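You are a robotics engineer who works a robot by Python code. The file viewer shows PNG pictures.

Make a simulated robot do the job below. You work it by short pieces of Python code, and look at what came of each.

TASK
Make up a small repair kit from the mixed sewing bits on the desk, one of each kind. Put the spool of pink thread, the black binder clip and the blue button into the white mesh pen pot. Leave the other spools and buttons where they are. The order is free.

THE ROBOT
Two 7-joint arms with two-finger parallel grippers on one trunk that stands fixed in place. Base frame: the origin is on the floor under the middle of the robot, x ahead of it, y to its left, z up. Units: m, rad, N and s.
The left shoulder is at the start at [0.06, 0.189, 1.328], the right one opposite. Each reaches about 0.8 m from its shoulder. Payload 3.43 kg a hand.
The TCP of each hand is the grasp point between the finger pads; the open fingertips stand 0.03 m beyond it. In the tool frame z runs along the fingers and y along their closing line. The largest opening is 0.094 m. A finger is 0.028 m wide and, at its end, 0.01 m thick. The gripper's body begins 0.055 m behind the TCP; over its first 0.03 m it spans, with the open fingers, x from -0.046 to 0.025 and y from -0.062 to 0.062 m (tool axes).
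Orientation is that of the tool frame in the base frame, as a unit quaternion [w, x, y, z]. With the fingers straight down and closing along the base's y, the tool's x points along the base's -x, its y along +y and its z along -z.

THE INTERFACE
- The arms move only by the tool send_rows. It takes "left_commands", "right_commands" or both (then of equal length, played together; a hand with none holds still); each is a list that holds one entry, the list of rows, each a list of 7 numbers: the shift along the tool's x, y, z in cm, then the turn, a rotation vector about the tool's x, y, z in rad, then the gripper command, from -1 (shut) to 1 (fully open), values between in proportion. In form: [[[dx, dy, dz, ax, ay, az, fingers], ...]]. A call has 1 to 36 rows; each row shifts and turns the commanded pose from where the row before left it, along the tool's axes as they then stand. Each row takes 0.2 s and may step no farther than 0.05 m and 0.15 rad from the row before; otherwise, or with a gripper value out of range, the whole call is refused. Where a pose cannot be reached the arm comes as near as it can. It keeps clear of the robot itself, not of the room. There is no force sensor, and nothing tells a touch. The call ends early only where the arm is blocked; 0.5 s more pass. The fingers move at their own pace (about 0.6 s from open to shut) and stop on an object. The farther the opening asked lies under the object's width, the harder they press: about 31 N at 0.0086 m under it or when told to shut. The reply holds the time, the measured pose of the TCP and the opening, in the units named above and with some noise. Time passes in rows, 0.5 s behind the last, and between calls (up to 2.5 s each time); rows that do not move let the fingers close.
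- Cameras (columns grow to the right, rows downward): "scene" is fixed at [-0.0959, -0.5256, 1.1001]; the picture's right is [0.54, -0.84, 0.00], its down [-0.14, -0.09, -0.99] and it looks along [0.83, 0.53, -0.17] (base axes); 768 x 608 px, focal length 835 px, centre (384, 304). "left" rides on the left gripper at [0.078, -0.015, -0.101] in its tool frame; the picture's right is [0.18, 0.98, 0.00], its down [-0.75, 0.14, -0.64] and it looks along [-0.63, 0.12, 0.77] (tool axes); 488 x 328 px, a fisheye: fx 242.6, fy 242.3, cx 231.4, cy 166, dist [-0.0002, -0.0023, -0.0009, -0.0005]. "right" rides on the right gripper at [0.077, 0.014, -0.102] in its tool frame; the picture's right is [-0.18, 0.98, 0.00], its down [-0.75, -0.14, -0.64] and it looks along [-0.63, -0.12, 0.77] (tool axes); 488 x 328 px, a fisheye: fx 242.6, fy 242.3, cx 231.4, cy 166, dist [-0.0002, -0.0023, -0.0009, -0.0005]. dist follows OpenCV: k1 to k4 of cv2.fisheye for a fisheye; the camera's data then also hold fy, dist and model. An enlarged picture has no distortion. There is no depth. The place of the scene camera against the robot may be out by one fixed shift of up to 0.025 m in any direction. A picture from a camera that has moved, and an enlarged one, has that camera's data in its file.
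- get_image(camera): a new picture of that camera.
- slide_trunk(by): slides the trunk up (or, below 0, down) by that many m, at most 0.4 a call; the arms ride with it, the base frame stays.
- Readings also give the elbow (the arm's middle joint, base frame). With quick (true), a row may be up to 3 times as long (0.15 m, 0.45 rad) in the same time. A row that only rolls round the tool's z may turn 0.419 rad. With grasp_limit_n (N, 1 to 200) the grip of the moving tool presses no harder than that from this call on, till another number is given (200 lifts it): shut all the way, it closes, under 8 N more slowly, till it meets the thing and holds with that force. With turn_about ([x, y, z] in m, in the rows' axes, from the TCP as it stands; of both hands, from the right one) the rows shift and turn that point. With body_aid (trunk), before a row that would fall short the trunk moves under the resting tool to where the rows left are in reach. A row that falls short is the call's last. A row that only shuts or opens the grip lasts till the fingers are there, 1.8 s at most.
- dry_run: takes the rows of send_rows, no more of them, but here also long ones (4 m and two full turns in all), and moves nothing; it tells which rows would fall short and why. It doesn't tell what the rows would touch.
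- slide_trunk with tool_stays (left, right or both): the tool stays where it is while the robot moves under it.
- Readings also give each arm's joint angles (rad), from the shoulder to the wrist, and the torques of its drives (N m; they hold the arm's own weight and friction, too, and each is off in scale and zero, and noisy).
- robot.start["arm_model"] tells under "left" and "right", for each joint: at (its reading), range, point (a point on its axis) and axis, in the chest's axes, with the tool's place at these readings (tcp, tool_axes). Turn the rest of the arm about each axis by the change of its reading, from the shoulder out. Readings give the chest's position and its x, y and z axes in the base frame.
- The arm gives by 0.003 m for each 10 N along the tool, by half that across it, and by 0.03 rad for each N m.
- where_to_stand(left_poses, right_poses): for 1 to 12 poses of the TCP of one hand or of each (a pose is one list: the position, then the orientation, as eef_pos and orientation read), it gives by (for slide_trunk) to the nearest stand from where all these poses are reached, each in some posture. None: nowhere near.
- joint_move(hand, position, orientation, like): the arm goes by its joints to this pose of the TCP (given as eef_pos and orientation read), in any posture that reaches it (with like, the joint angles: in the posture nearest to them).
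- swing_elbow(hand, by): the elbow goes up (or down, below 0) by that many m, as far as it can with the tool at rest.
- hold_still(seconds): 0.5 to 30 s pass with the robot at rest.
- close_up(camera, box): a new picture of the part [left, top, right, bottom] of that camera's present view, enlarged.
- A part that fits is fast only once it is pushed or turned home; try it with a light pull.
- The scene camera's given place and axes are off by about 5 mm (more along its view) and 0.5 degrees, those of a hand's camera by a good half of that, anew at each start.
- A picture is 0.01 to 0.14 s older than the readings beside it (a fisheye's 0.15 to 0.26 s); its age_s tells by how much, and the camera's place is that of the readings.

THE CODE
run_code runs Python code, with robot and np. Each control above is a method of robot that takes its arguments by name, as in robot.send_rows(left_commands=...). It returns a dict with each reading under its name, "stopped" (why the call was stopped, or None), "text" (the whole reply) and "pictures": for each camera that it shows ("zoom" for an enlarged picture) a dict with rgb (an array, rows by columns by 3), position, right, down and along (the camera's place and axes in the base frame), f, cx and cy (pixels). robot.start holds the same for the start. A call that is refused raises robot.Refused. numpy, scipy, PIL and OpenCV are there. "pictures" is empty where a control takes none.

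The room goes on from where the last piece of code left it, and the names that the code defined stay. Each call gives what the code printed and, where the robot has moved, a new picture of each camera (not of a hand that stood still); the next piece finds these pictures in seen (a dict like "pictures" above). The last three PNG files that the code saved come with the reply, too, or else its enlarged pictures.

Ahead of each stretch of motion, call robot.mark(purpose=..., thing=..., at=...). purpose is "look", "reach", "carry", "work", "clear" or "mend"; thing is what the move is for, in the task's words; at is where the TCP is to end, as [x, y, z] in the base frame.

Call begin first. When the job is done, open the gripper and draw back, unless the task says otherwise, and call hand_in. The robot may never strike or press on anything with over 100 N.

Request:
begin()

```text
The code runs in /workdir/runs/start0.
time_s: 0.0
left_eef_pos: [0.4659, 0.0761, 1.0769]
left_orientation: [-0.001, 0.0, 1.0, 0.0]
left_finger_gap: 0.0939
left_joint angles: [-0.271, 0.691, 0.34, 1.597, 0.0, 0.511, 0.271]
left_joint torques: [0.08, -13.27, -8.15, -3.78, -0.02, -0.09, 0.01]
left_elbow: [0.306, 0.1195, 1.5037]
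right_eef_pos: [0.3776, -0.2456, 1.1]
right_orientation: [-0.001, 0.001, 1.0, -0.001]
right_finger_gap: 0.0938
right_joint angles: [0.178, 0.438, 0.379, 2.021, 0.0, 0.302, -0.178]
right_joint torques: [-0.45, -12.48, -6.16, -2.84, 0.18, 0.07, 0.11]
right_elbow: [0.2666, -0.2263, 1.5533]
trunk travel left (down, up): [-0.9, 0.09]
chest position: [0.0033, -0.0008, 1.328]
chest axes: [[1.0, -0.0002, -0.0019], [0.0002, 1.0, 0.0005], [0.0019, -0.0005, 1.0]]
at 0 s; pictures: scene, right, left
```

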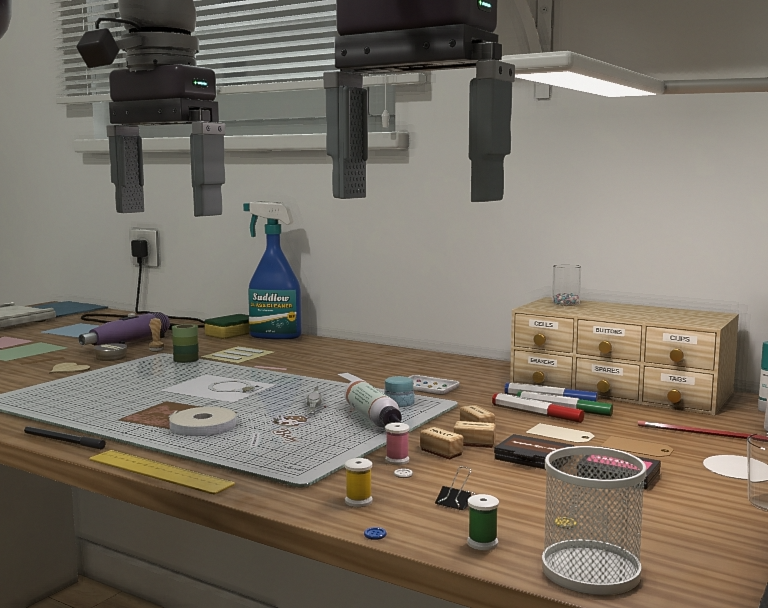

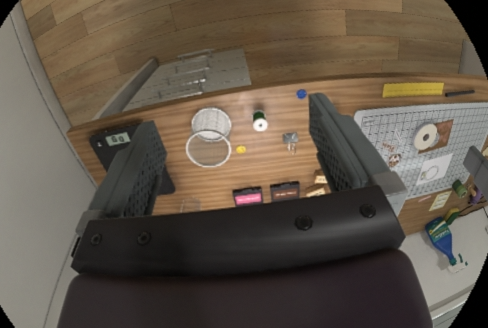

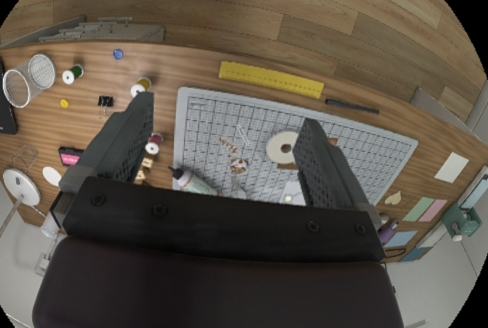

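```python
import numpy as np, cv2
from PIL import Image
st=robot.start
print(st.keys())
for k,v in st['pictures'].items():
    print(k,{a:b for a,b in v.items() if a!='rgb'})
print(st['arm_model'])
z1=robot.close_up(camera='scene',box=[320,400,520,560])
z2=robot.close_up(camera='right',box=[170,75,330,185])
z3=robot.close_up(camera='left',box=[0,35,190,165])
for z in (z1,z2,z3):
    print({k:({a:b for a,b in v.items() if a!='rgb'}, v['rgb'].shape) for k,v in z['pictures'].items()})
```

```text
dict_keys(['stopped', 'text', 'time_s', 'left_eef_pos', 'left_orientation', 'left_finger_gap', 'left_joint angles', 'left_joint torques', 'left_elbow', 'right_eef_pos', 'right_orientation', 'right_finger_gap', 'right_joint angles', 'right_joint torques', 'right_elbow', 'trunk travel left (down, up)', 'chest position', 'chest axes', 'pictures', 'arm_model'])
scene {'position': array([-0.0959, -0.5256,  1.1001]), 'right': array([ 0.5356, -0.8444,  0.    ]), 'down': array([-0.1416, -0.0898, -0.9858]), 'along': array([ 0.8325,  0.5281, -0.1677]), 'f': 835.2, 'cx': 384.0, 'cy': 304.0, 'age_s': 0.089}
right {'position': array([ 0.3002, -0.2319,  1.201 ]), 'right': array([1.828e-01, 9.831e-01, 8.000e-04]), 'down': array([ 0.7543, -0.1408,  0.6413]), 'along': array([ 0.6306, -0.1166, -0.7673]), 'f': 242.6, 'cx': 231.4, 'cy': 166.0, 'fy': 242.3, 'dist': array([-0.0002, -0.0023, -0.0009, -0.0005]), 'model': 'fisheye', 'age_s': 0.197}
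left {'position': array([0.3868, 0.0607, 1.1772]), 'right': array([-1.832e-01,  9.831e-01,  1.000e-04]), 'down': array([0.7543, 0.1405, 0.6414]), 'along': array([ 0.6305,  0.1175, -0.7673]), 'f': 242.6, 'cx': 231.4, 'cy': 166.0, 'fy': 242.3, 'dist': array([-0.0002, -0.0023, -0.0009, -0.0005]), 'model': 'fisheye', 'age_s': 0.205}
{'left': {'at': [-0.27018, 0.69098, 0.34121, 1.59715, -0.00052, 0.51173, 0.27035], 'range': [[-2.25147, 2.25147], [-0.31416, 2.70526], [-0.45379, 1.65806], [0.03491, 2.56563], [-2.86234, 2.86234], [-2.00713, 0.95993], [-3.00197, 3.00197]], 'point': [[0.0577, 0.1895, -0.0996], [0.0575, 0.1896, 0.0004], [0.1548, 0.1626, 0.123], [0.3032, 0.1215, 0.1749], [0.3733, 0.1021, 0.1166], [0.4605, 0.0779, -0.0435], [0.4607, 0.0779, -0.1135]], 'axis': [[-0.0019, 0.0005, 1.0], [0.2669, 0.9637, 0.0], [0.2669, 0.9637, 0.0], [0.2669, 0.9637, 0.0], [-0.474, 0.1313, 0.8707], [0.2673, 0.9636, 0.0002], [-0.0025, 0.0005, 1.0]], 'slides': [False, False, False, False, False, False, False], 'tcp': [0.461, 0.0778, -0.2485], 'tool_axes': [[-1.0, 0.0003, -0.0025], [0.0003, 1.0, -0.0005], [0.0025, -0.0005, -1.0]]}, 'right': {'at': [0.17872, 0.43843, 0.37926, 2.02092, 0.0, 0.30229, -0.17837], 'range': [[-2.25147, 2.25147], [-0.31416, 2.70526], [-0.45379, 1.65806], [0.03491, 2.56563], [-2.86234, 2.86234], [-2.00713, 0.95993], [-3.00197, 3.00197]], 'point': [[0.0577, -0.1882, -0.0994], [0.0575, -0.1881, 0.0006], [0.1236, -0.2, 0.1445], [0.2608, -0.2248, 0.228], [0.3189, -0.2353, 0.1559], [0.3732, -0.2451, -0.0196], [0.3734, -0.2452, -0.0896]], 'axis': [[0.0019, -0.0005, -1.0], [0.1777, 0.9841, -0.0002], [0.1777, 0.9841, -0.0002], [0.1777, 0.9841, -0.0002], [0.2954, -0.0535, -0.9539], [0.1777, 0.9841, -0.0002], [0.0026, -0.0007, -1.0]], 'slides': [False, False, False, False, False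, False, False], 'tcp': [0.3738, -0.2453, -0.2246], 'tool_axes': [[-1.0, 0.0002, -0.0026], [0.0002, 1.0, -0.0007], [0.0026, -0.0007, -1.0]]}}
{'zoom': ({'position': array([-0.0959, -0.5256,  1.1001]), 'right': array([ 0.5356, -0.8444,  0.    ]), 'down': array([-0.1416, -0.0898, -0.9858]), 'along': array([ 0.8325,  0.5281, -0.1677]), 'f': 3173.9, 'cx': 247.2, 'cy': -364.8, 'age_s': 0.089}, (608, 768, 3))}
{'zoom': ({'position': array([ 0.3002, -0.2319,  1.201 ]), 'right': array([1.828e-01, 9.831e-01, 8.000e-04]), 'down': array([ 0.7543, -0.1408,  0.6413]), 'along': array([ 0.6306, -0.1166, -0.7673]), 'f': 672.3, 'cx': 182.6, 'cy': 356.8, 'age_s': 0.197}, (488, 488, 3))}
{'zoom': ({'position': array([0.3868, 0.0607, 1.1772]), 'right': array([-1.832e-01,  9.831e-01,  1.000e-04]), 'down': array([0.7543, 0.1405, 0.6414]), 'along': array([ 0.6305,  0.1175, -0.7673]), 'f': 314.5, 'cx': 541.9, 'cy': 398.1, 'age_s': 0.205}, (488, 488, 3))}
at 0 s; pictures: 002_zoom.png, 003_zoom.png, 004_zoom.png
```

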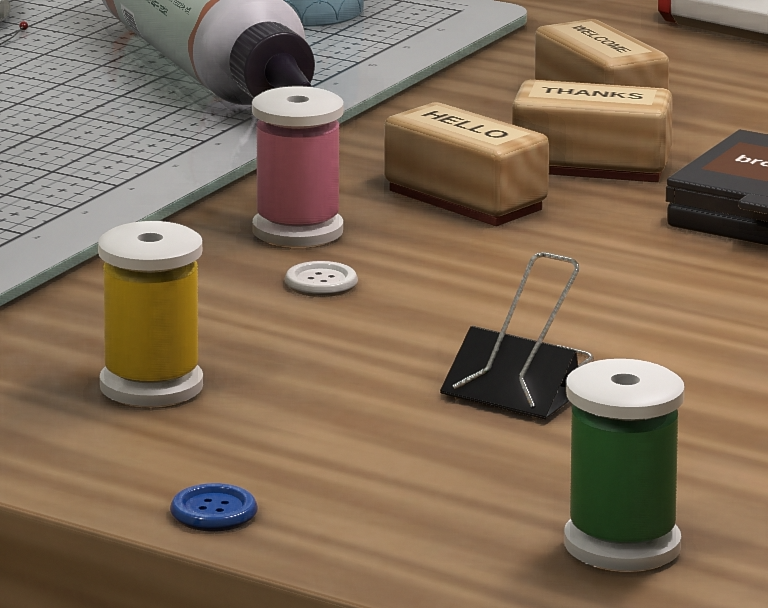

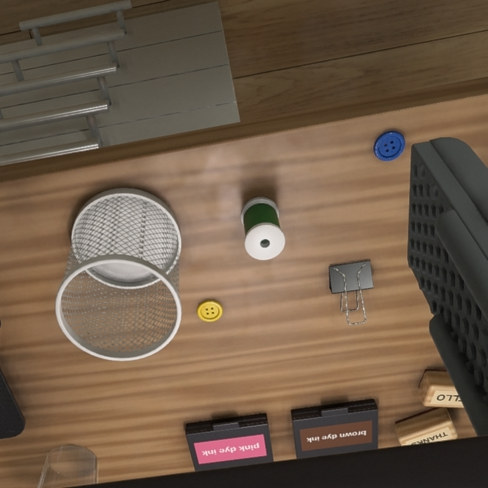

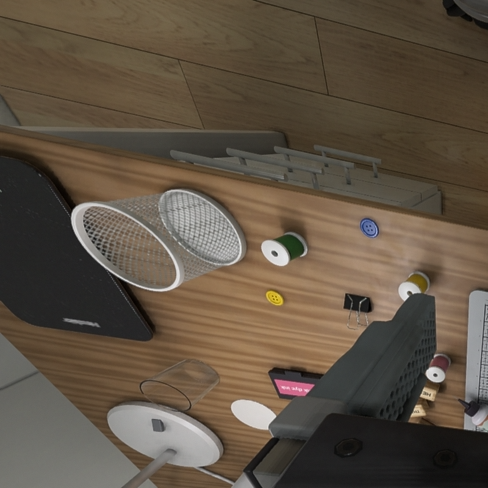

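```python
def ray(p,u,v):
    if p.get('model')=='fisheye':
        K=np.array([[p['f'],0,p['cx']],[0,p['fy'],p['cy']],[0,0,1.]])
        x,y=cv2.fisheye.undistortPoints(np.array([[[u,v]]],float),K,np.array(p['dist'],float))[0,0]
    else:
        x=(u-p['cx'])/p['f']; y=(v-p['cy'])/p.get('fy',p['f'])
    d=x*np.array(p['right'])+y*np.array(p['down'])+np.array(p['along'])
    return np.array(p['position']),d/np.linalg.norm(d)
def tri(*rs):
    A=np.zeros((3,3));b=np.zeros(3)
    for o,d in rs:
        M=np.eye(3)-np.outer(d,d);A+=M;b+=M@o
    X=np.linalg.solve(A,b)
    return X,[round(float(np.linalg.norm(np.cross(X-o,d))),4) for o,d in rs]
def onz(p,u,v,z):
    o,d=ray(p,u,v);return o+d*(z-o[2])/d[2]
def proj(p,X):
    X=np.array(X,float)-p['position'];c=np.array([X@p['right'],X@p['down'],X@p['along']])
    if p.get('model')=='fisheye':
        r=np.hypot(c[0],c[1]);th=np.arctan2(r,c[2]);k=p['dist'];td=th*(1+k[0]*th**2+k[1]*th**4+k[2]*th**6+k[3]*th**8)
        return np.array([p['cx']+p['f']*td*c[0]/r,p['cy']+p['fy']*td*c[1]/r])
    return np.array([p['cx']+p['f']*c[0]/c[2],p['cy']+p['f']*c[1]/c[2]])
np.set_printoptions(precision=4,suppress=True)
S,R,L=[z['pictures']['zoom'] for z in (z1,z2,z3)]
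print('blue R-L',tri(ray(R,389.5,145.5),ray(L,369.5,227.5)))
print('blue all',tri(ray(R,389.5,145.5),ray(L,369.5,227.5),ray(S,214,502)))
print('green top R-L',tri(ray(R,264.5,243),ray(L,274.5,253)))
print('green top all',tri(ray(R,264.5,243),ray(L,274.5,253),ray(S,625,379)))
print('yellow btn R-L',tri(ray(R,210,311.5),ray(L,274.5,297.5)))
print('pink top L-S',tri(ray(L,435,374.5),ray(S,298,99)))
print('yel top L-S',tri(ray(L,409,292),ray(S,150,237)))
z4=robot.close_up(camera='left',box=[85,70,185,190])
z5=robot.close_up(camera='right',box=[255,80,325,160])
z6=robot.close_up(camera='scene',box=[510,420,700,608])
```

```text
blue R-L (array([ 0.5072, -0.1265,  0.757 ]), [0.0008, 0.0008])
blue all (array([ 0.5077, -0.1279,  0.7613]), [0.0031, 0.0028, 0.0052])
green top R-L (array([ 0.5433, -0.2195,  0.7964]), [0.0004, 0.0004])
green top all (array([ 0.5434, -0.2203,  0.8004]), [0.0027, 0.0028, 0.005])
yellow btn R-L (array([ 0.6218, -0.2686,  0.7574]), [0.0002, 0.0002])
pink top L-S (array([ 0.6834, -0.0464,  0.8013]), [0.0032, 0.0032])
yel top L-S (array([ 0.563 , -0.0739,  0.8014]), [0.0034, 0.0034])
at 0 s; pictures: 005_zoom.png, 006_zoom.png, 007_zoom.png
```

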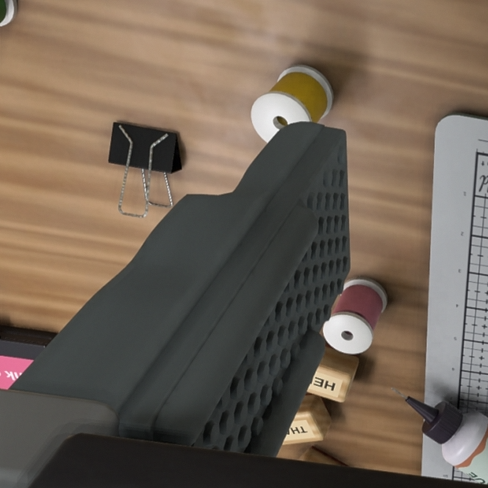

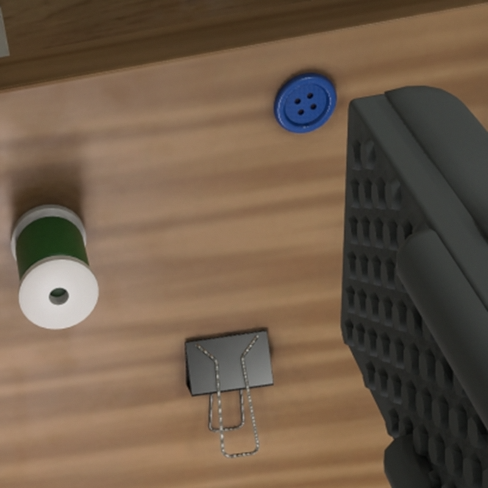

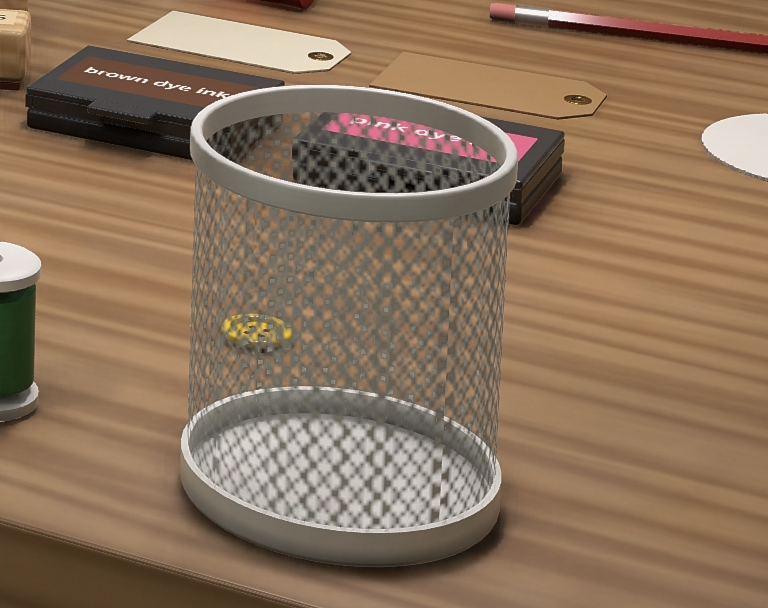

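```python
from scipy.optimize import least_squares
L2,R2,S2=[z['pictures']['zoom'] for z in (z4,z5,z6)]
pts={'blue':[(R2,305.5,103),(L,369.5,227.5),(S,214,502)],
'green':[(R2,59,295.5),(L,274.5,253),(S,625,379)],
'ybtn':[(R,210,311.5),(L,274.5,297.5),(S2,256,329)],
'pink':[(L2,347,335.5),(S,298,99)],
'yel':[(L2,280,123),(S,150,237)],
'clip_fr':[(R2,185,341),(L2,114,122),(S,546,418)],
'clip_fl':[(R2,268,329),(L2,177,134),(S,441,392)],
'clip_tr':[(R2,191,396),(L2,108,162),(S,577,350)],
'clip_tl':[(R2,274,384),(L2,172,173),(S,472,327)],
'wire_top':[(R2,240,455),(L2,133,215),(S,557,256)],
}
names=list(pts)
def res(x):
    sh=x[:3];r=[]
    for i,n in enumerate(names):
        X=x[3+3*i:6+3*i]
        for p,u,v in pts[n]:
            o,d=ray(p,u,v)
            if p is S or p is S2:o=o+sh
            r+=list(np.cross(X-o,d)*1000)
    r+=list(sh*1000/15)
    return r
x0=np.r_[0,0,0,np.concatenate([tri(*[ray(*a) for a in pts[n]])[0] for n in names])]
sol=least_squares(res,x0);sh=sol.x[:3];print('shift',sh,np.abs(sol.fun).max())
for i,n in enumerate(names):print(n,sol.x[3+3*i:6+3*i])
def fix(p):
    q=dict(p);q['position']=p['position']+sh;return q
Sf,S2f=fix(S),fix(S2)
# pot rim
obs=[(R,[(54.5,305),(182,305),(118,360),(118,255),(73,345),(165,344)]),(S2f,[(191,135),(518,160),(350,85)]),(L,[(71,220),(160,291),(95,201)])]
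def rr(x):
    r=[]
    for p,uv in obs:
        for u,v in uv:
            P=onz(p,u,v,x[2]);r.append((np.hypot(*(P[:2]-x[:2]))-x[3])*1000)
    return r
s2=least_squares(rr,[.53,-.34,.85,.04]);print('rim',s2.x,s2.fun)
for a in [(R,71,238),(R,182,238),(R,126,188)]: print(onz(*a,0.762))
print('spool dia',np.linalg.norm(onz(R2,19,295,.797)-onz(R2,99,293,.797)), np.linalg.norm(onz(Sf,252,104,.797)-onz(Sf,344,106,.797)))
print('btn dia',np.linalg.norm(onz(R2,274,107,.757)-onz(R2,336,98,.757)))
print('white btn',onz(Sf,321,276,.757))
for n,a in dict(hello_l=(385,118),hello_f=(501,155),hello_r=(549,135),hello_b=(436,101)).items():print(n,onz(Sf,*a,.777))
print('hello base',onz(Sf,390,192,.754),onz(Sf,497,222,.754),onz(Sf,543,207,.754))
print('pink base',onz(Sf,297,232,.756))
z7=robot.close_up(camera='scene',box=[330,360,470,490])
z8=robot.close_up(camera='scene',box=[420,450,520,530])
z9=robot.close_up(camera='scene',box=[280,0,560,220])
```

```text
shift [-0.0056  0.0026 -0.0047] 0.9441273452992505
blue [ 0.5074 -0.1266  0.7575]
green [ 0.5431 -0.2191  0.7973]
ybtn [ 0.6214 -0.2683  0.7584]
pink [ 0.6832 -0.0441  0.7978]
yel [ 0.563  -0.0717  0.7973]
clip_fr [ 0.5971 -0.1716  0.7568]
clip_fl [ 0.5977 -0.14    0.7567]
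clip_tr [ 0.6139 -0.1721  0.7698]
clip_tl [ 0.6145 -0.1402  0.7692]
wire_top [ 0.6335 -0.1563  0.7862]
rim [ 0.5432 -0.3184  0.8519  0.0406] [ 0.278   0.3533 -0.7176  2.1248  1.1452 -1.5986 -0.8648  0.3649  1.119
 -2.1619  0.4452 -0.4875]
[ 0.533 -0.359  0.762]
[ 0.548  -0.2781  0.762 ]
[ 0.5016 -0.3095  0.762 ]
spool dia 0.02766176534160903 0.02761139930343863
btn dia 0.020974895663740053
white btn [ 0.6518 -0.0706  0.757 ]
hello_l [ 0.7346 -0.0442  0.777 ]
hello_f [ 0.7228 -0.0918  0.777 ]
hello_r [ 0.7475 -0.0955  0.777 ]
hello_b [ 0.7583 -0.0494  0.777 ]
hello base [ 0.7321 -0.0477  0.754 ] [ 0.7262 -0.0889  0.754 ] [ 0.7457 -0.0947  0.754 ]
pink base [ 0.6812 -0.0444  0.756 ]
at 0 s; pictures: 008_zoom.png, 009_zoom.png, 010_zoom.png
```

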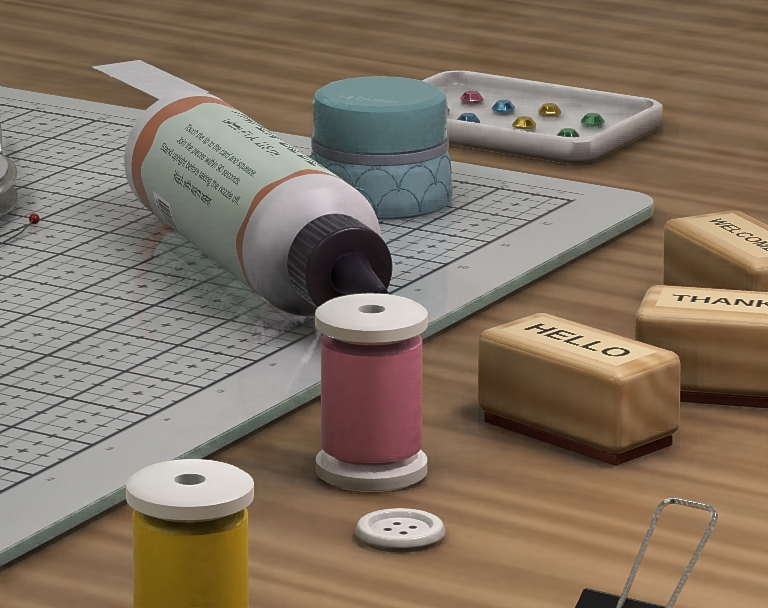

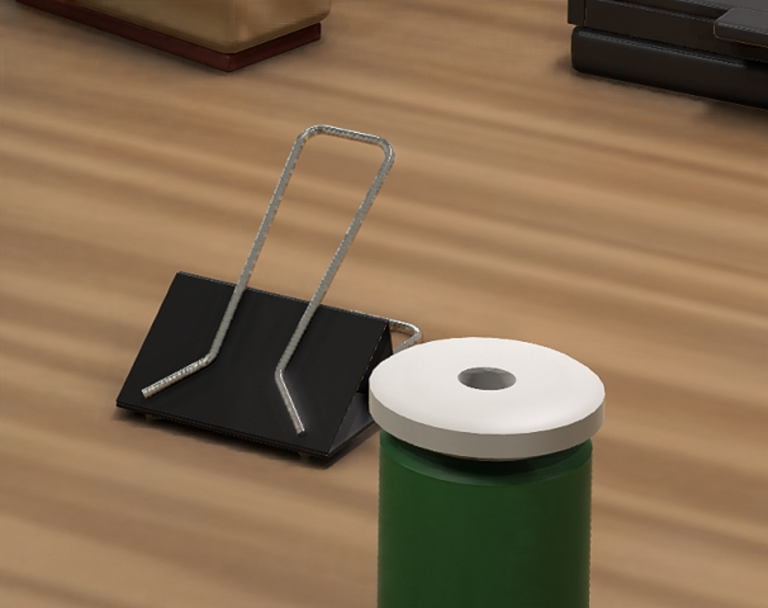

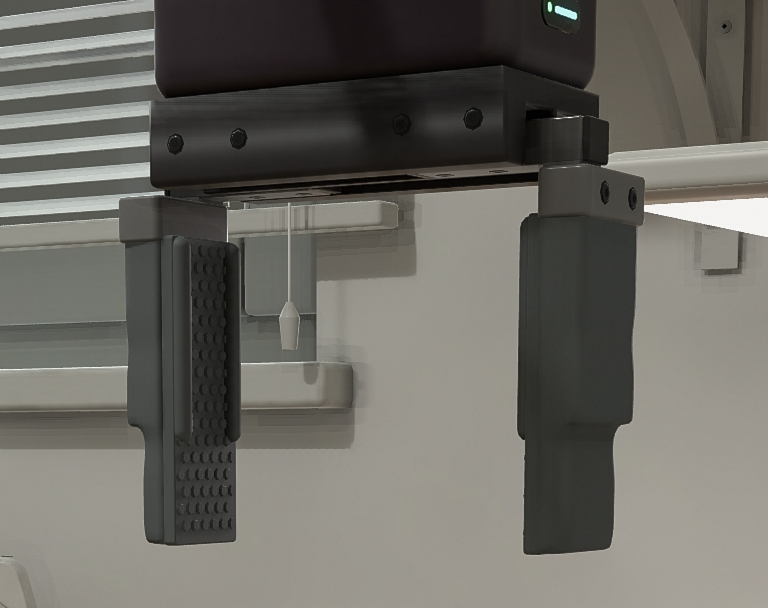

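```python
F=fix(z9['pictures']['zoom'])
def onplane(p,u,v,ax,val):
    o,d=ray(p,u,v);return o+d*(val-o[ax])/d[ax]
tcp=np.array(st['right_eef_pos'])
for n,a in dict(tip_in=(174,545),tip_out=(146,540),step_lo=(144,432),step_hi=(128,423),up=(126,243),blk_lo=(120,240),blk_hi=(120,199),body_l=(151,185),body_r=(522,165),rib=(185,440)).items():
    print(n,onplane(F,*a,0,tcp[0]-0.014)-tcp)
for n,a in dict(tip_a=(174,545),tip_b=(236,541),rib_a=(185,440),rib_b=(238,440)).items():
    print(n,onplane(F,*a,1,tcp[1]+0.047)-tcp)
print('r tip',onplane(F,524,554,1,tcp[1]-0.047)-tcp)
print('lamp base',onz(L,165,433,.77),'pole foot',onz(L,170,455,.77))
z10=robot.close_up(camera='scene',box=[480,0,768,200])
z11=robot.close_up(camera='left',box=[0,130,130,300])
z12=robot.close_up(camera='right',box=[10,130,200,328])
```

```text
tip_in [-0.014   0.05   -0.0291]
tip_out [-0.014   0.0585 -0.0281]
step_lo [-0.014   0.0588 -0.0017]
step_hi [-0.014   0.0636  0.0005]
up [-0.014   0.0636  0.0437]
blk_lo [-0.014   0.0654  0.0445]
blk_hi [-0.014   0.0653  0.0542]
body_l [-0.014   0.0559  0.057 ]
body_r [-0.014  -0.0437  0.0555]
rib [-0.014   0.0465 -0.0037]
tip_a [-0.0183  0.047  -0.0289]
tip_b [ 0.009   0.047  -0.0289]
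rib_a [-0.0133  0.047  -0.0037]
rib_b [ 0.0101  0.047  -0.0036]
r tip [-0.0164 -0.047  -0.0288]
lamp base [ 0.9329 -0.5505  0.77  ] pole foot [ 1.0017 -0.5767  0.77  ]
at 0 s; pictures: 011_zoom.png, 012_zoom.png, 013_zoom.png
```

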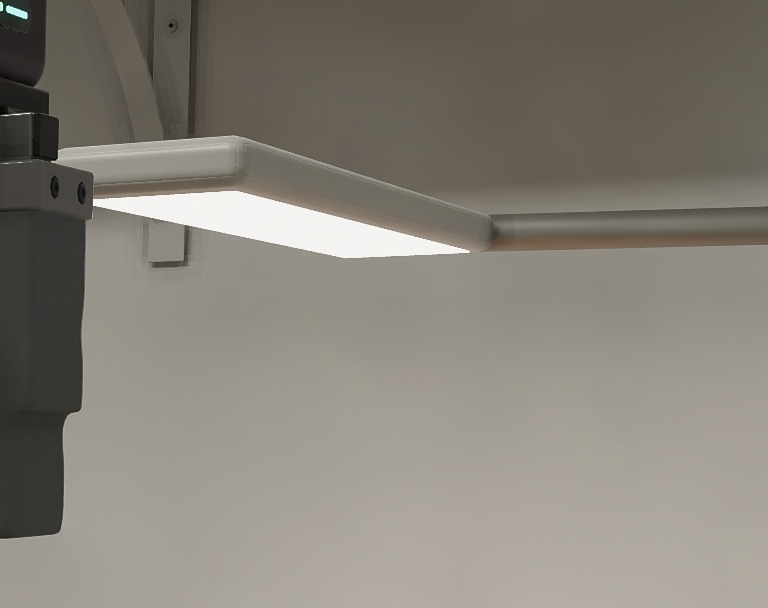

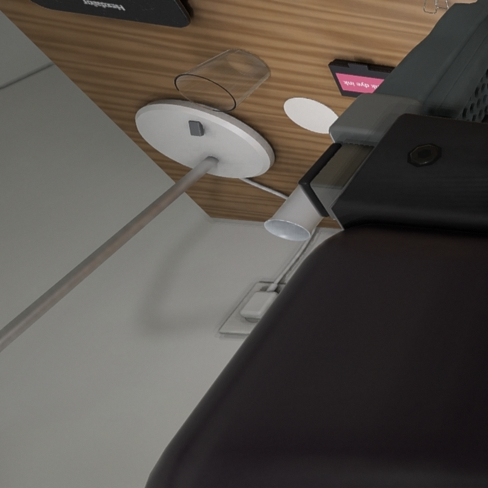

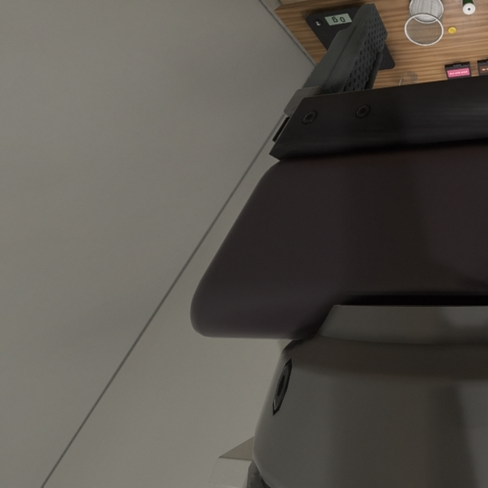

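```python
A=fix(z10['pictures']['zoom']); B=z11['pictures']['zoom']
print('pole foot',onz(B,210,162,.775))
for zz in (1.15,1.17,1.19,1.21):
    print(zz,[onz(A,*a,zz)[:2] for a in [(240,192),(485,252),(345,259),(95,203)]],'arm',[onz(A,*a,zz+.007)[:2] for a in [(495,232),(768,226)]])
from scipy.spatial.transform import Rotation as Rot
def Rdown(yaw=0,pitch=0):
    # pitch>0: fingertips lean ahead (+x of the yawed frame)
    return Rot.from_euler('z',yaw)*Rot.from_euler('y',-pitch)*Rot.from_matrix(np.diag([-1.,1,-1]))
def q_of(r):
    q=r.as_quat();return [q[3],q[0],q[1],q[2]]
def r_of(q):return Rot.from_quat([q[1],q[2],q[3],q[0]])
poses=[[.683,-.044,.815]+q_of(Rdown()),[.607,-.156,.787]+q_of(Rdown()),[.507,-.127,.785]+q_of(Rdown()),[.543,-.318,.85]+q_of(Rdown()),[.543,-.318,.93]+q_of(Rdown())]
for p in poses:print(robot.where_to_stand(right_poses=[p])['text'])
print(robot.where_to_stand(right_poses=poses))
```

```text
pole foot [ 0.9893 -0.5676  0.775 ]
1.15 [array([ 0.4087, -0.3352]), array([ 0.6168, -0.3379]), array([ 0.6215, -0.2927]), array([ 0.414 , -0.2967])] arm [array([ 0.6303, -0.3372]), array([ 0.6536, -0.4124])]
1.17 [array([ 0.5955, -0.2664]), array([ 0.8797, -0.2701]), array([ 0.8862, -0.2083]), array([ 0.6028, -0.2139])] arm [array([ 0.8677, -0.2768]), array([ 0.8986, -0.3765])]
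1.19 [array([ 0.7822, -0.1976]), array([ 1.1426, -0.2023]), array([ 1.1508, -0.124 ]), array([ 0.7915, -0.131 ])] arm [array([ 1.1051, -0.2165]), array([ 1.1436, -0.3407])]
1.21 [array([ 0.969 , -0.1288]), array([ 1.4056, -0.1345]), array([ 1.4155, -0.0397]), array([ 0.9802, -0.0481])] arm [array([ 1.3426, -0.1562]), array([ 1.3887, -0.3048])]
by: None
by: -0.3
by: -0.2
by: -0.2
by: -0.2
{'stopped': None, 'text': 'by: None', 'by': None, 'pictures': {}}
at 0 s; pictures: scene
```

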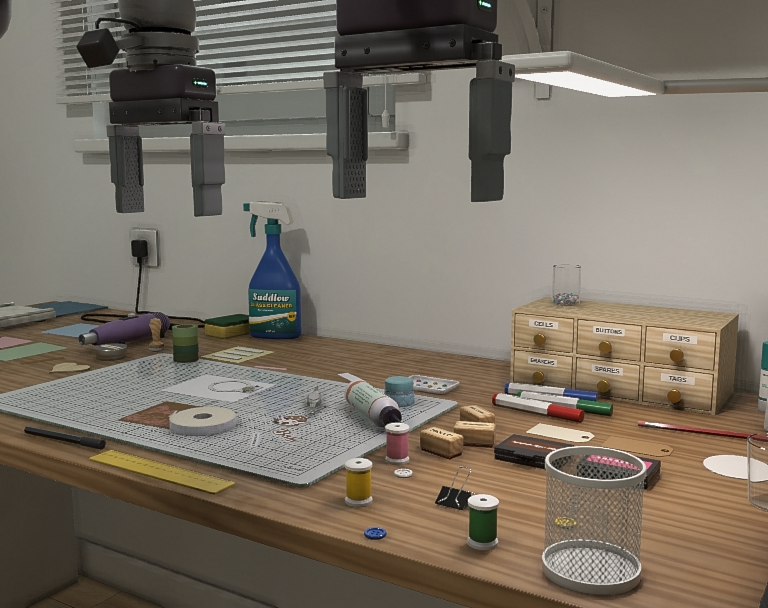

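```python
AM=st['arm_model']
def fk(hand,q,chest):
    m=AM[hand];Rm=np.eye(3);t=np.zeros(3);P=[]
    for i in range(7):
        p=np.array(m['point'][i]);a=np.array(m['axis'][i]);a=a/np.linalg.norm(a)
        P.append(Rm@p+t)
        Ri=Rot.from_rotvec(a*(q[i]-m['at'][i])).as_matrix()
        t=Rm@(p-Ri@p)+t;Rm=Rm@Ri
    return Rm@np.array(m['tcp'])+t+chest,Rm@np.array(m['tool_axes']).T,np.array(P)+chest
def ik(hand,pos,r,chest,q0=None):
    m=AM[hand];rg=np.array(m['range']);q0=np.array(m['at']) if q0 is None else q0
    def f(q):
        p,Rm,_=fk(hand,q,chest)
        return np.r_[(p-pos)*1000,Rot.from_matrix(Rm.T@r.as_matrix()).as_rotvec()*300,(q-q0)*.3]
    s=least_squares(f,np.clip(q0,rg[:,0]+.021,rg[:,1]-.021),bounds=(rg[:,0]+.02,rg[:,1]-.02))
    return s.x,np.linalg.norm(s.fun[:6])
for by in (-.2,-.25,-.3):
    ch=np.array([.0033,-.0008,1.328+by]);print('by',by)
    for n,p,r in [('btn',[.507,-.127,.785],Rdown()),('clip',[.606,-.156,.787],Rdown()),('clip10',[.602,-.156,.787],Rdown(0,.15)),('spool20',[.673,-.046,.812],Rdown(.2,.35)),('spool25',[.67,-.046,.812],Rdown(.2,.44)),('potlo',[.543,-.318,.805],Rdown()),('pothi',[.543,-.318,.92],Rdown())]:
        q,e=ik('right',np.array(p),r,ch);print(n,round(e,1),q.round(2),'elbow',fk('right',q,ch)[2][3].round(3),'wrist',fk('right',q,ch)[2][5].round(3))
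    q,e=ik('left',np.array(st['left_eef_pos']),Rdown(),ch);print('left',round(e,1),q.round(2))
print('edge',onz(R,0,187,.754),onz(R,487,92,.754))
print('nozzle',onz(L2,393,389,.775),onz(L2,440,420,.775))
print('green base',[onz(Sf,622,571,z) for z in (.752,.754,.756)])
```

```text
by -0.2
btn 0.0 [-0.14  1.06  0.23  1.4   0.    0.46  0.14] elbow [ 0.358 -0.147  1.218] wrist [ 0.507 -0.127  0.99 ]
clip 0.0 [-0.06  1.42 -0.01  0.88  0.    0.86  0.06] elbow [ 0.379 -0.17   1.143] wrist [ 0.606 -0.156  0.992]
clip10 0.0 [-0.06  1.26  0.1   1.1  -0.02  0.54  0.08] elbow [ 0.374 -0.169  1.177] wrist [ 0.571 -0.156  0.99 ]
spool20 0.0 [-0.23  1.46 -0.04  0.79 -0.02  0.59  0.05] elbow [ 0.372 -0.115  1.137] wrist [ 0.604 -0.06   1.005]
spool25 0.0 [-0.24  1.36  0.04  0.94 -0.04  0.38  0.07] elbow [ 0.37  -0.115  1.157] wrist [ 0.584 -0.063  0.997]
potlo 0.0 [ 0.26  1.16  0.13  1.21  0.    0.65 -0.26] elbow [ 0.358 -0.268  1.204] wrist [ 0.543 -0.318  1.01 ]
pothi 0.0 [ 0.26  0.9   0.1   1.32  0.    0.82 -0.26] elbow [ 0.328 -0.261  1.283] wrist [ 0.543 -0.318  1.125]
left 10.3 [-0.27  0.56 -0.22  1.84 -0.    0.94  0.27]
by -0.25
btn 0.0 [-0.14  0.93  0.23  1.47  0.    0.52  0.14] elbow [ 0.344 -0.149  1.207] wrist [ 0.507 -0.127  0.99 ]
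clip 0.0 [-0.06  1.28  0.01  0.97  0.    0.89  0.06] elbow [ 0.374 -0.17   1.135] wrist [ 0.606 -0.156  0.992]
clip10 0.0 [-0.06  1.13  0.1   1.18 -0.02  0.58  0.08] elbow [ 0.365 -0.169  1.167] wrist [ 0.571 -0.156  0.99 ]
spool20 0.0 [-0.23  1.31 -0.02  0.88 -0.02  0.62  0.05] elbow [ 0.368 -0.116  1.129] wrist [ 0.604 -0.06   1.005]
spool25 0.0 [-0.24  1.22  0.05  1.02 -0.03  0.42  0.06] elbow [ 0.363 -0.116  1.148] wrist [ 0.584 -0.063  0.997]
potlo 0.0 [ 0.26  1.04  0.12  1.27  0.    0.71 -0.26] elbow [ 0.347 -0.265  1.192] wrist [ 0.543 -0.318  1.01 ]
pothi 0.0 [ 0.26  0.82  0.07  1.32  0.    0.93 -0.26] elbow [ 0.314 -0.257  1.259] wrist [ 0.543 -0.318  1.125]
left 37.3 [-0.27  0.45 -0.22  1.87 -0.    0.94  0.27]
by -0.3
btn 0.0 [-0.14  0.81  0.2   1.52  0.    0.61  0.14] elbow [ 0.326 -0.152  1.193] wrist [ 0.507 -0.127  0.99 ]
clip 0.2 [-0.06  1.27 -0.21  1.14  0.    0.94  0.06] elbow [ 0.367 -0.17   1.123] wrist [ 0.606 -0.156  0.992]
clip10 0.0 [-0.06  1.02  0.09  1.23 -0.01  0.66  0.08] elbow [ 0.353 -0.17   1.152] wrist [ 0.571 -0.156  0.99 ]
spool20 0.0 [-0.23  1.21 -0.02  0.93 -0.02  0.68  0.04] elbow [ 0.361 -0.118  1.113] wrist [ 0.604 -0.06   1.005]
spool25 0.0 [-0.24  1.11  0.04  1.06 -0.03  0.49  0.06] elbow [ 0.354 -0.119  1.132] wrist [ 0.584 -0.063  0.997]
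potlo 0.0 [ 0.26  0.93  0.11  1.31  0.    0.8  -0.26] elbow [ 0.333 -0.262  1.175] wrist [ 0.543 -0.318  1.01 ]
pothi 14.6 [ 0.26  0.85 -0.22  1.53  0.    0.94 -0.26] elbow [ 0.293 -0.251  1.241] wrist [ 0.529 -0.314  1.119]
left 65.9 [-0.27  0.36 -0.22  1.89 -0.    0.94  0.27]
edge [ 0.488  -0.3993  0.754 ] [ 0.4827 -0.0635  0.754 ]
nozzle [ 0.7394 -0.0234  0.775 ] [0.7606 0.0071 0.775 ]
green base [array([ 0.5383, -0.222 ,  0.752 ]), array([ 0.5346, -0.2237,  0.754 ]), array([ 0.5308, -0.2255,  0.756 ])]
at 0 s; pictures: none, as the robot has not moved
```

```python
robot.mark(purpose='reach',thing='blue button',at=[0.378,-0.246,0.90])
r=robot.slide_trunk(by=-0.2);print(r['text'])
```

```text
time_s: 3.0
left_eef_pos: [0.4648, 0.0786, 0.8788]
left_orientation: [-0.001, 0.0, 1.0, 0.001]
left_finger_gap: 0.0939
left_joint angles: [-0.269, 0.689, 0.349, 1.59, -0.002, 0.513, 0.271]
left_joint torques: [0.23, -12.99, -8.74, -4.43, -0.06, -0.08, -0.01]
left_elbow: [0.3074, 0.1184, 1.3014]
right_eef_pos: [0.3781, -0.2456, 0.9018]
right_orientation: [-0.001, 0.001, 1.0, -0.001]
right_finger_gap: 0.0938
right_joint angles: [0.178, 0.438, 0.382, 2.018, 0.0, 0.304, -0.178]
right_joint torques: [-0.34, -12.14, -6.33, -2.66, 0.09, 0.04, 0.11]
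right_elbow: [0.263, -0.224, 1.3582]
trunk travel left (down, up): [-0.7, 0.29]
chest position: [0.0029, -0.0017, 1.1287]
chest axes: [[1.0, 0.0, -0.0019], [0.0, 1.0, 0.0005], [0.0019, -0.0005, 1.0]]
at 3 s; pictures: scene, right, left
```

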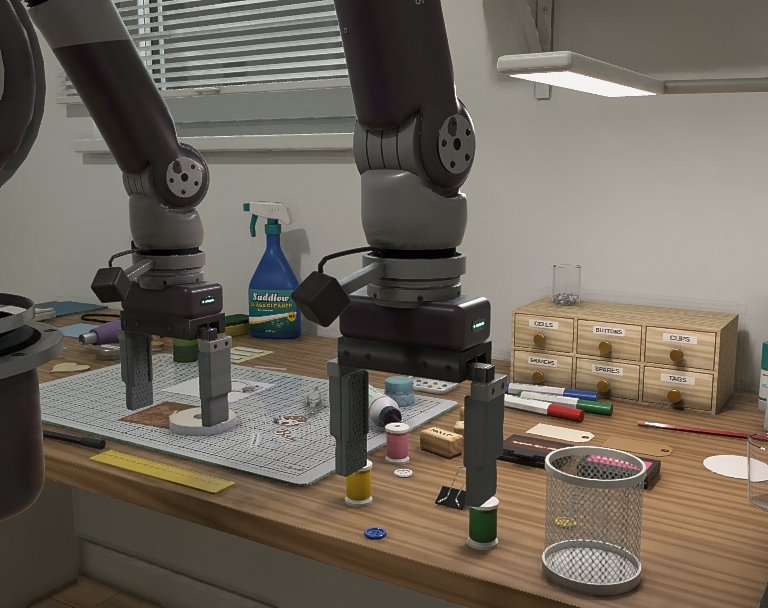

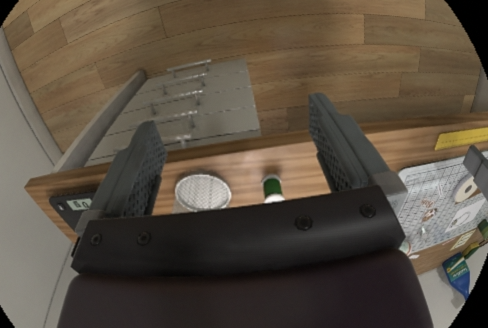

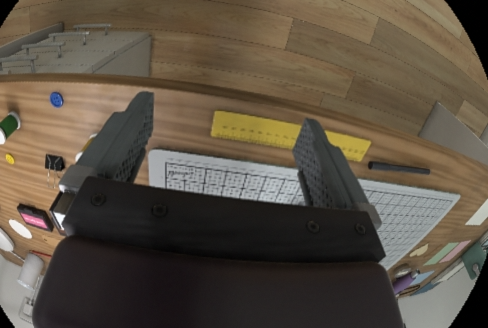

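```python
from scipy.interpolate import CubicSpline, PchipInterpolator
from scipy.spatial.transform import Slerp
last=r
def zoom(cam,box):
    return robot.close_up(camera=cam,box=[int(b) for b in box])['pictures']['zoom']
L3=zoom('left',[0,80,90,190]); R3=zoom('right',[165,130,305,215])
Image.fromarray(L3['rgb']).save('L3.png');Image.fromarray(R3['rgb']).save('R3.png')
cur={'p':np.array(r['right_eef_pos']),'r':r_of(r['right_orientation']),'gap':0.094}
def g_of(gap):return float(np.clip(gap/0.094*2-1,-1,1))
def plan(wps,v=0.032,w=0.11,n=None,start=None):
    # wps: list of (pos, rot, gap); a smooth path through them, eased at both ends
    s0=start or cur
    P=np.array([s0['p']]+[np.array(a[0],float) for a in wps]);Rs=[s0['r']]+[a[1] for a in wps];G=[s0['gap']]+[a[2] for a in wps]
    d=[max(np.linalg.norm(P[i+1]-P[i])/v,(Rs[i].inv()*Rs[i+1]).magnitude()/w,1e-3) for i in range(len(wps))]
    T=np.r_[0,np.cumsum(d)]
    sp=PchipInterpolator(T,P);sl=Slerp(T,Rot.concatenate(Rs))
    n=n or max(2,int(np.ceil(T[-1]))+2)
    wt=np.ones(n);wt[0]=.5;wt[-1]=.3
    if n>3:wt[-2]=.65
    ts=np.minimum(np.cumsum(wt)/wt.sum()*T[-1],T[-1])
    return [(sp(t),sl(t),float(np.interp(t,T,G))) for t in ts]
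def rows_of(path):
    p,rr_=cur['p'],cur['r'];rows=[]
    for P,Rr,g in path:
        rows.append([float(a) for a in np.r_[rr_.inv().apply(P-p)*100,(rr_.inv()*Rr).as_rotvec()]]+[g_of(g)]);p,rr_=P,Rr
    return rows
def go(path,**kw):
    global last
    last=robot.send_rows(right_commands=[rows_of(path)],**kw)
    cur.update(p=np.array(path[-1][0]),r=path[-1][1],gap=path[-1][2])
    print('stopped',last['stopped'],'t',last['time_s'],'pos',last['right_eef_pos'],'err mm',(np.array(last['right_eef_pos'])-cur['p'])*1000,'rot err',(r_of(last['right_orientation'])*cur['r'].inv()).as_rotvec(),'gap',last['right_finger_gap'],'chest',last['chest position'],'tq',last['right_joint torques'])
    return last
def dry(path):
    print(robot.dry_run(right_commands=[rows_of(path)])['text'])
path=plan([([.47,-.15,.865],Rdown(),.06),([.507,-.1266,.825],Rdown(),.045)])
print(len(path));dry(path)
```

```text
9
every row is in reach
at 3 s; pictures: scene, L3.png, R3.png
```

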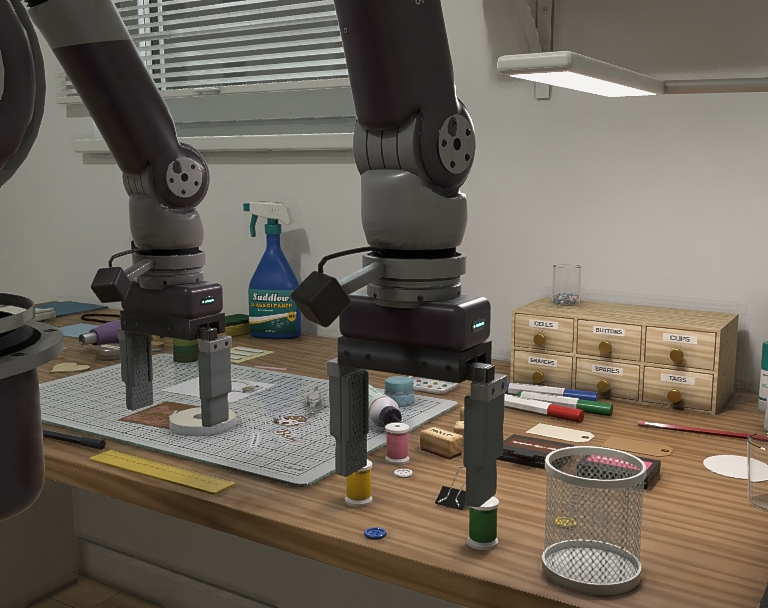

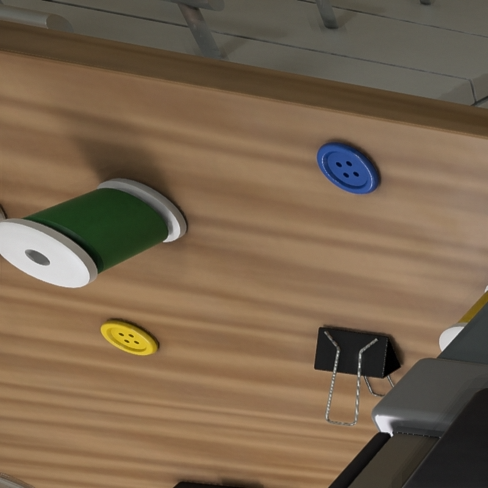

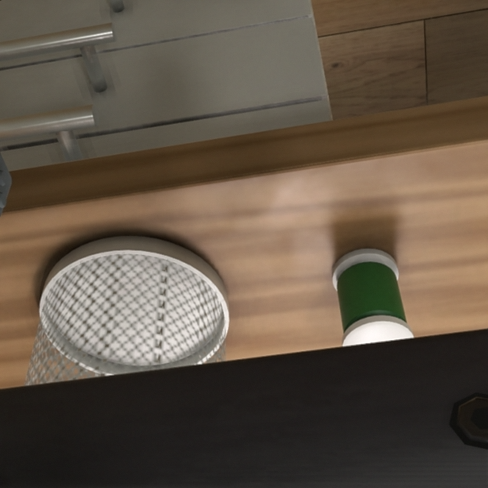

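```python
print(tri(ray(L3,345.5,169.5),ray(R2,305.5,103),ray(Sf,214,502)))
robot.mark(purpose='reach',thing='blue button',at=[.507,-.1266,.825])
r1=go(path)
full=robot.get_image(camera='right')['pictures']['right']
u,v=proj(full,[.5074,-.1266,.757]);print(u,v)
R4=zoom('right',[u-60,u*0+v-55,u+60,v+65])
S4=zoom('scene',[320,450,448,552])
print(last['left_eef_pos'])
```

```text
(array([ 0.508 , -0.1256,  0.7556]), [0.0015, 0.0007, 0.0018])
stopped None t 6.0 pos [0.5053, -0.1279, 0.8243] err mm [-1.7 -1.3 -0.7] rot err [ 0.01  -0.002  0.002] gap 0.0451 chest [0.0034, -0.0013, 1.1286] tq [-0.7, -17.78, -7.13, -3.98, 0.15, -0.02, 0.18]
230.8090958406615 104.73342651959393
[0.4649, 0.0782, 0.8787]
at 6 s; pictures: scene, right, 029_zoom.png, 030_zoom.png
```

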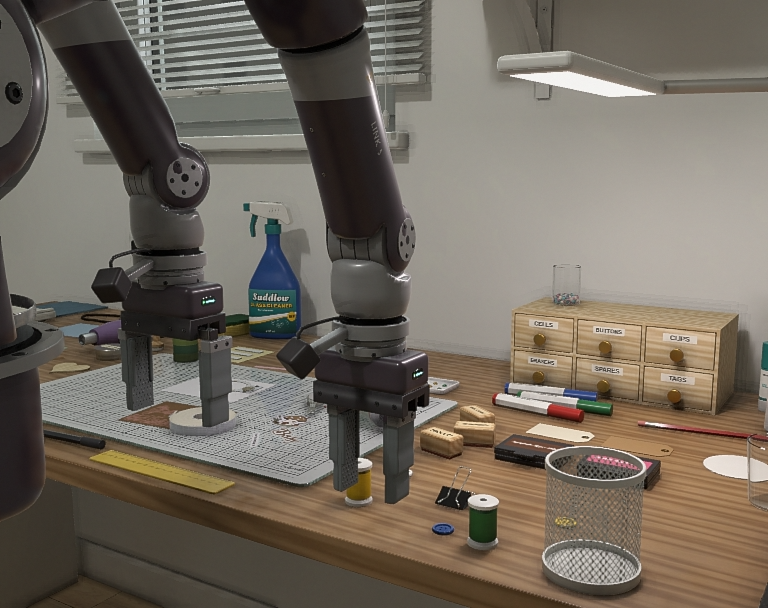

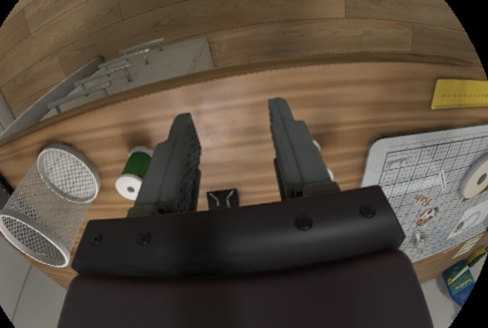

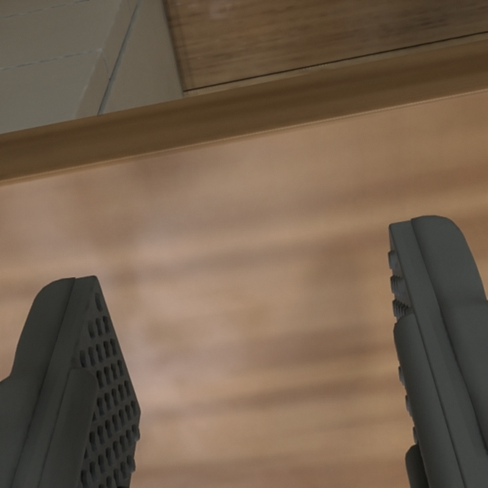

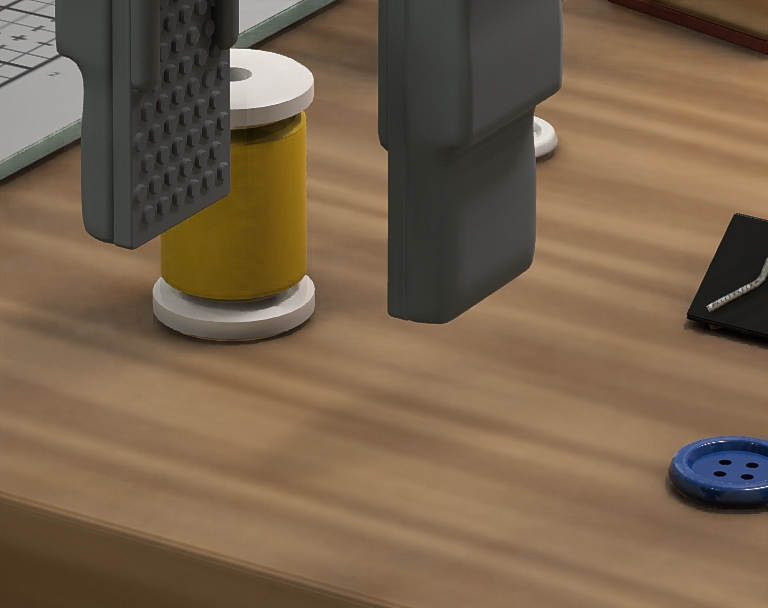

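```python
L5=zoom('left',[0,80,90,190])
S5=zoom('scene',[390,450,518,552])
R5=zoom('right',[100,100,250,220])
print(onz(fix(S4),737,469,.7572))
```

```text
[ 0.5488 -0.1761  0.7572]
at 6 s; pictures: 032_zoom.png, 033_zoom.png, 034_zoom.png
```

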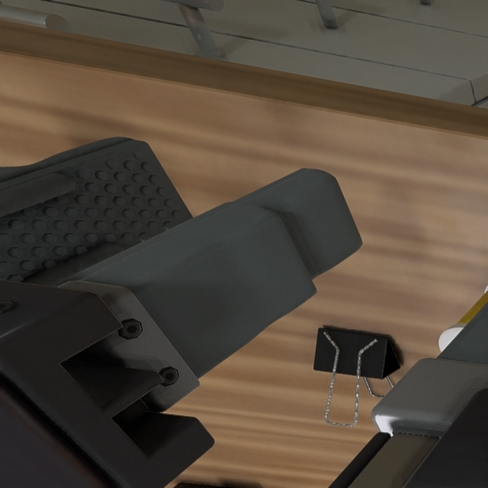

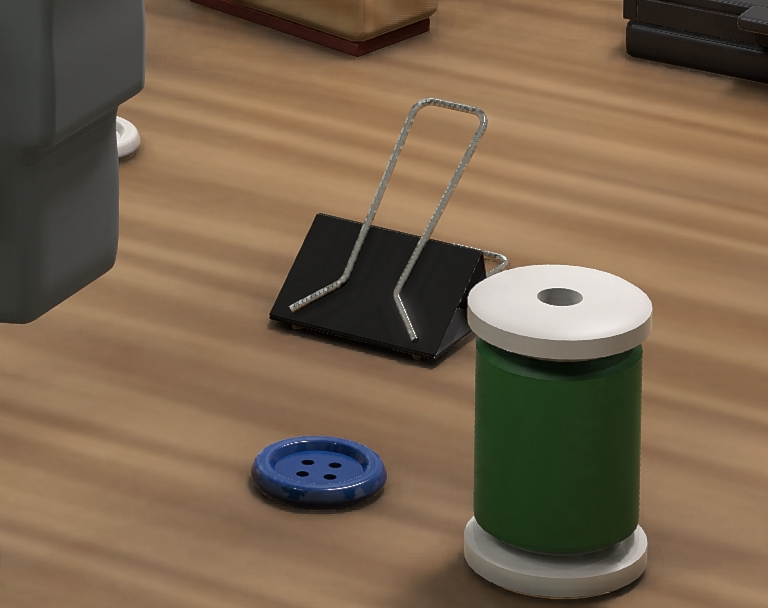

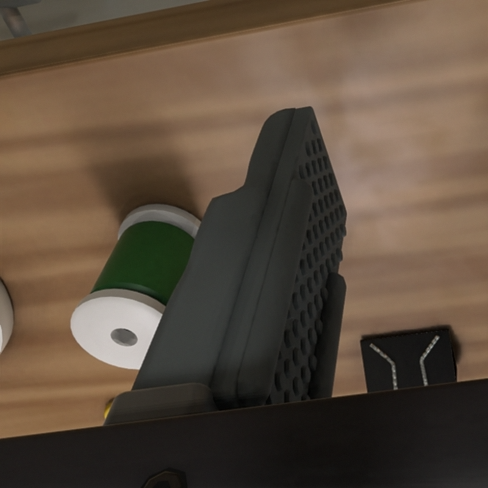

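```python
print(onz(fix(S5),318.5,469,.7572), onz(Sf,214,504,.7572))
YB=-1.5
path=plan([([.525,-.148,.84],Rdown(YB*.55),.042),([.549,-.176,.833],Rdown(YB),.04)],w=.14)
rows=np.array(rows_of(path));print(len(path),np.linalg.norm(rows[:,3:6],axis=1).max());dry(path)
robot.mark(purpose='reach',thing='blue button',at=[.549,-.176,.833])
r2=go(path)
full=robot.get_image(camera='right')['pictures']['right']
u,v=proj(full,[.549,-.176,.757]);print(u,v)
R6=zoom('right',[u-60,v-55,u+60,v+65])
S6=zoom('scene',[390,450,518,552])
L6=zoom('left',[0,80,90,190])
```

```text
[ 0.5487 -0.176   0.7572] [ 0.5077 -0.1271  0.7572]
13 0.13100436681222727
every row is in reach
stopped None t 9.3 pos [0.5466, -0.1766, 0.8338] err mm [-2.4 -0.6  0.8] rot err [ 0.0017 -0.007  -0.0001] gap 0.0408 chest [0.0031, -0.0005, 1.1291] tq [-0.52, -18.07, -8.68, -4.61, 0.1, 0.06, 0.18]
233.27181590760856 99.27528560734541
at 9 s; pictures: scene, right, 038_zoom.png, 039_zoom.png, 040_zoom.png
```

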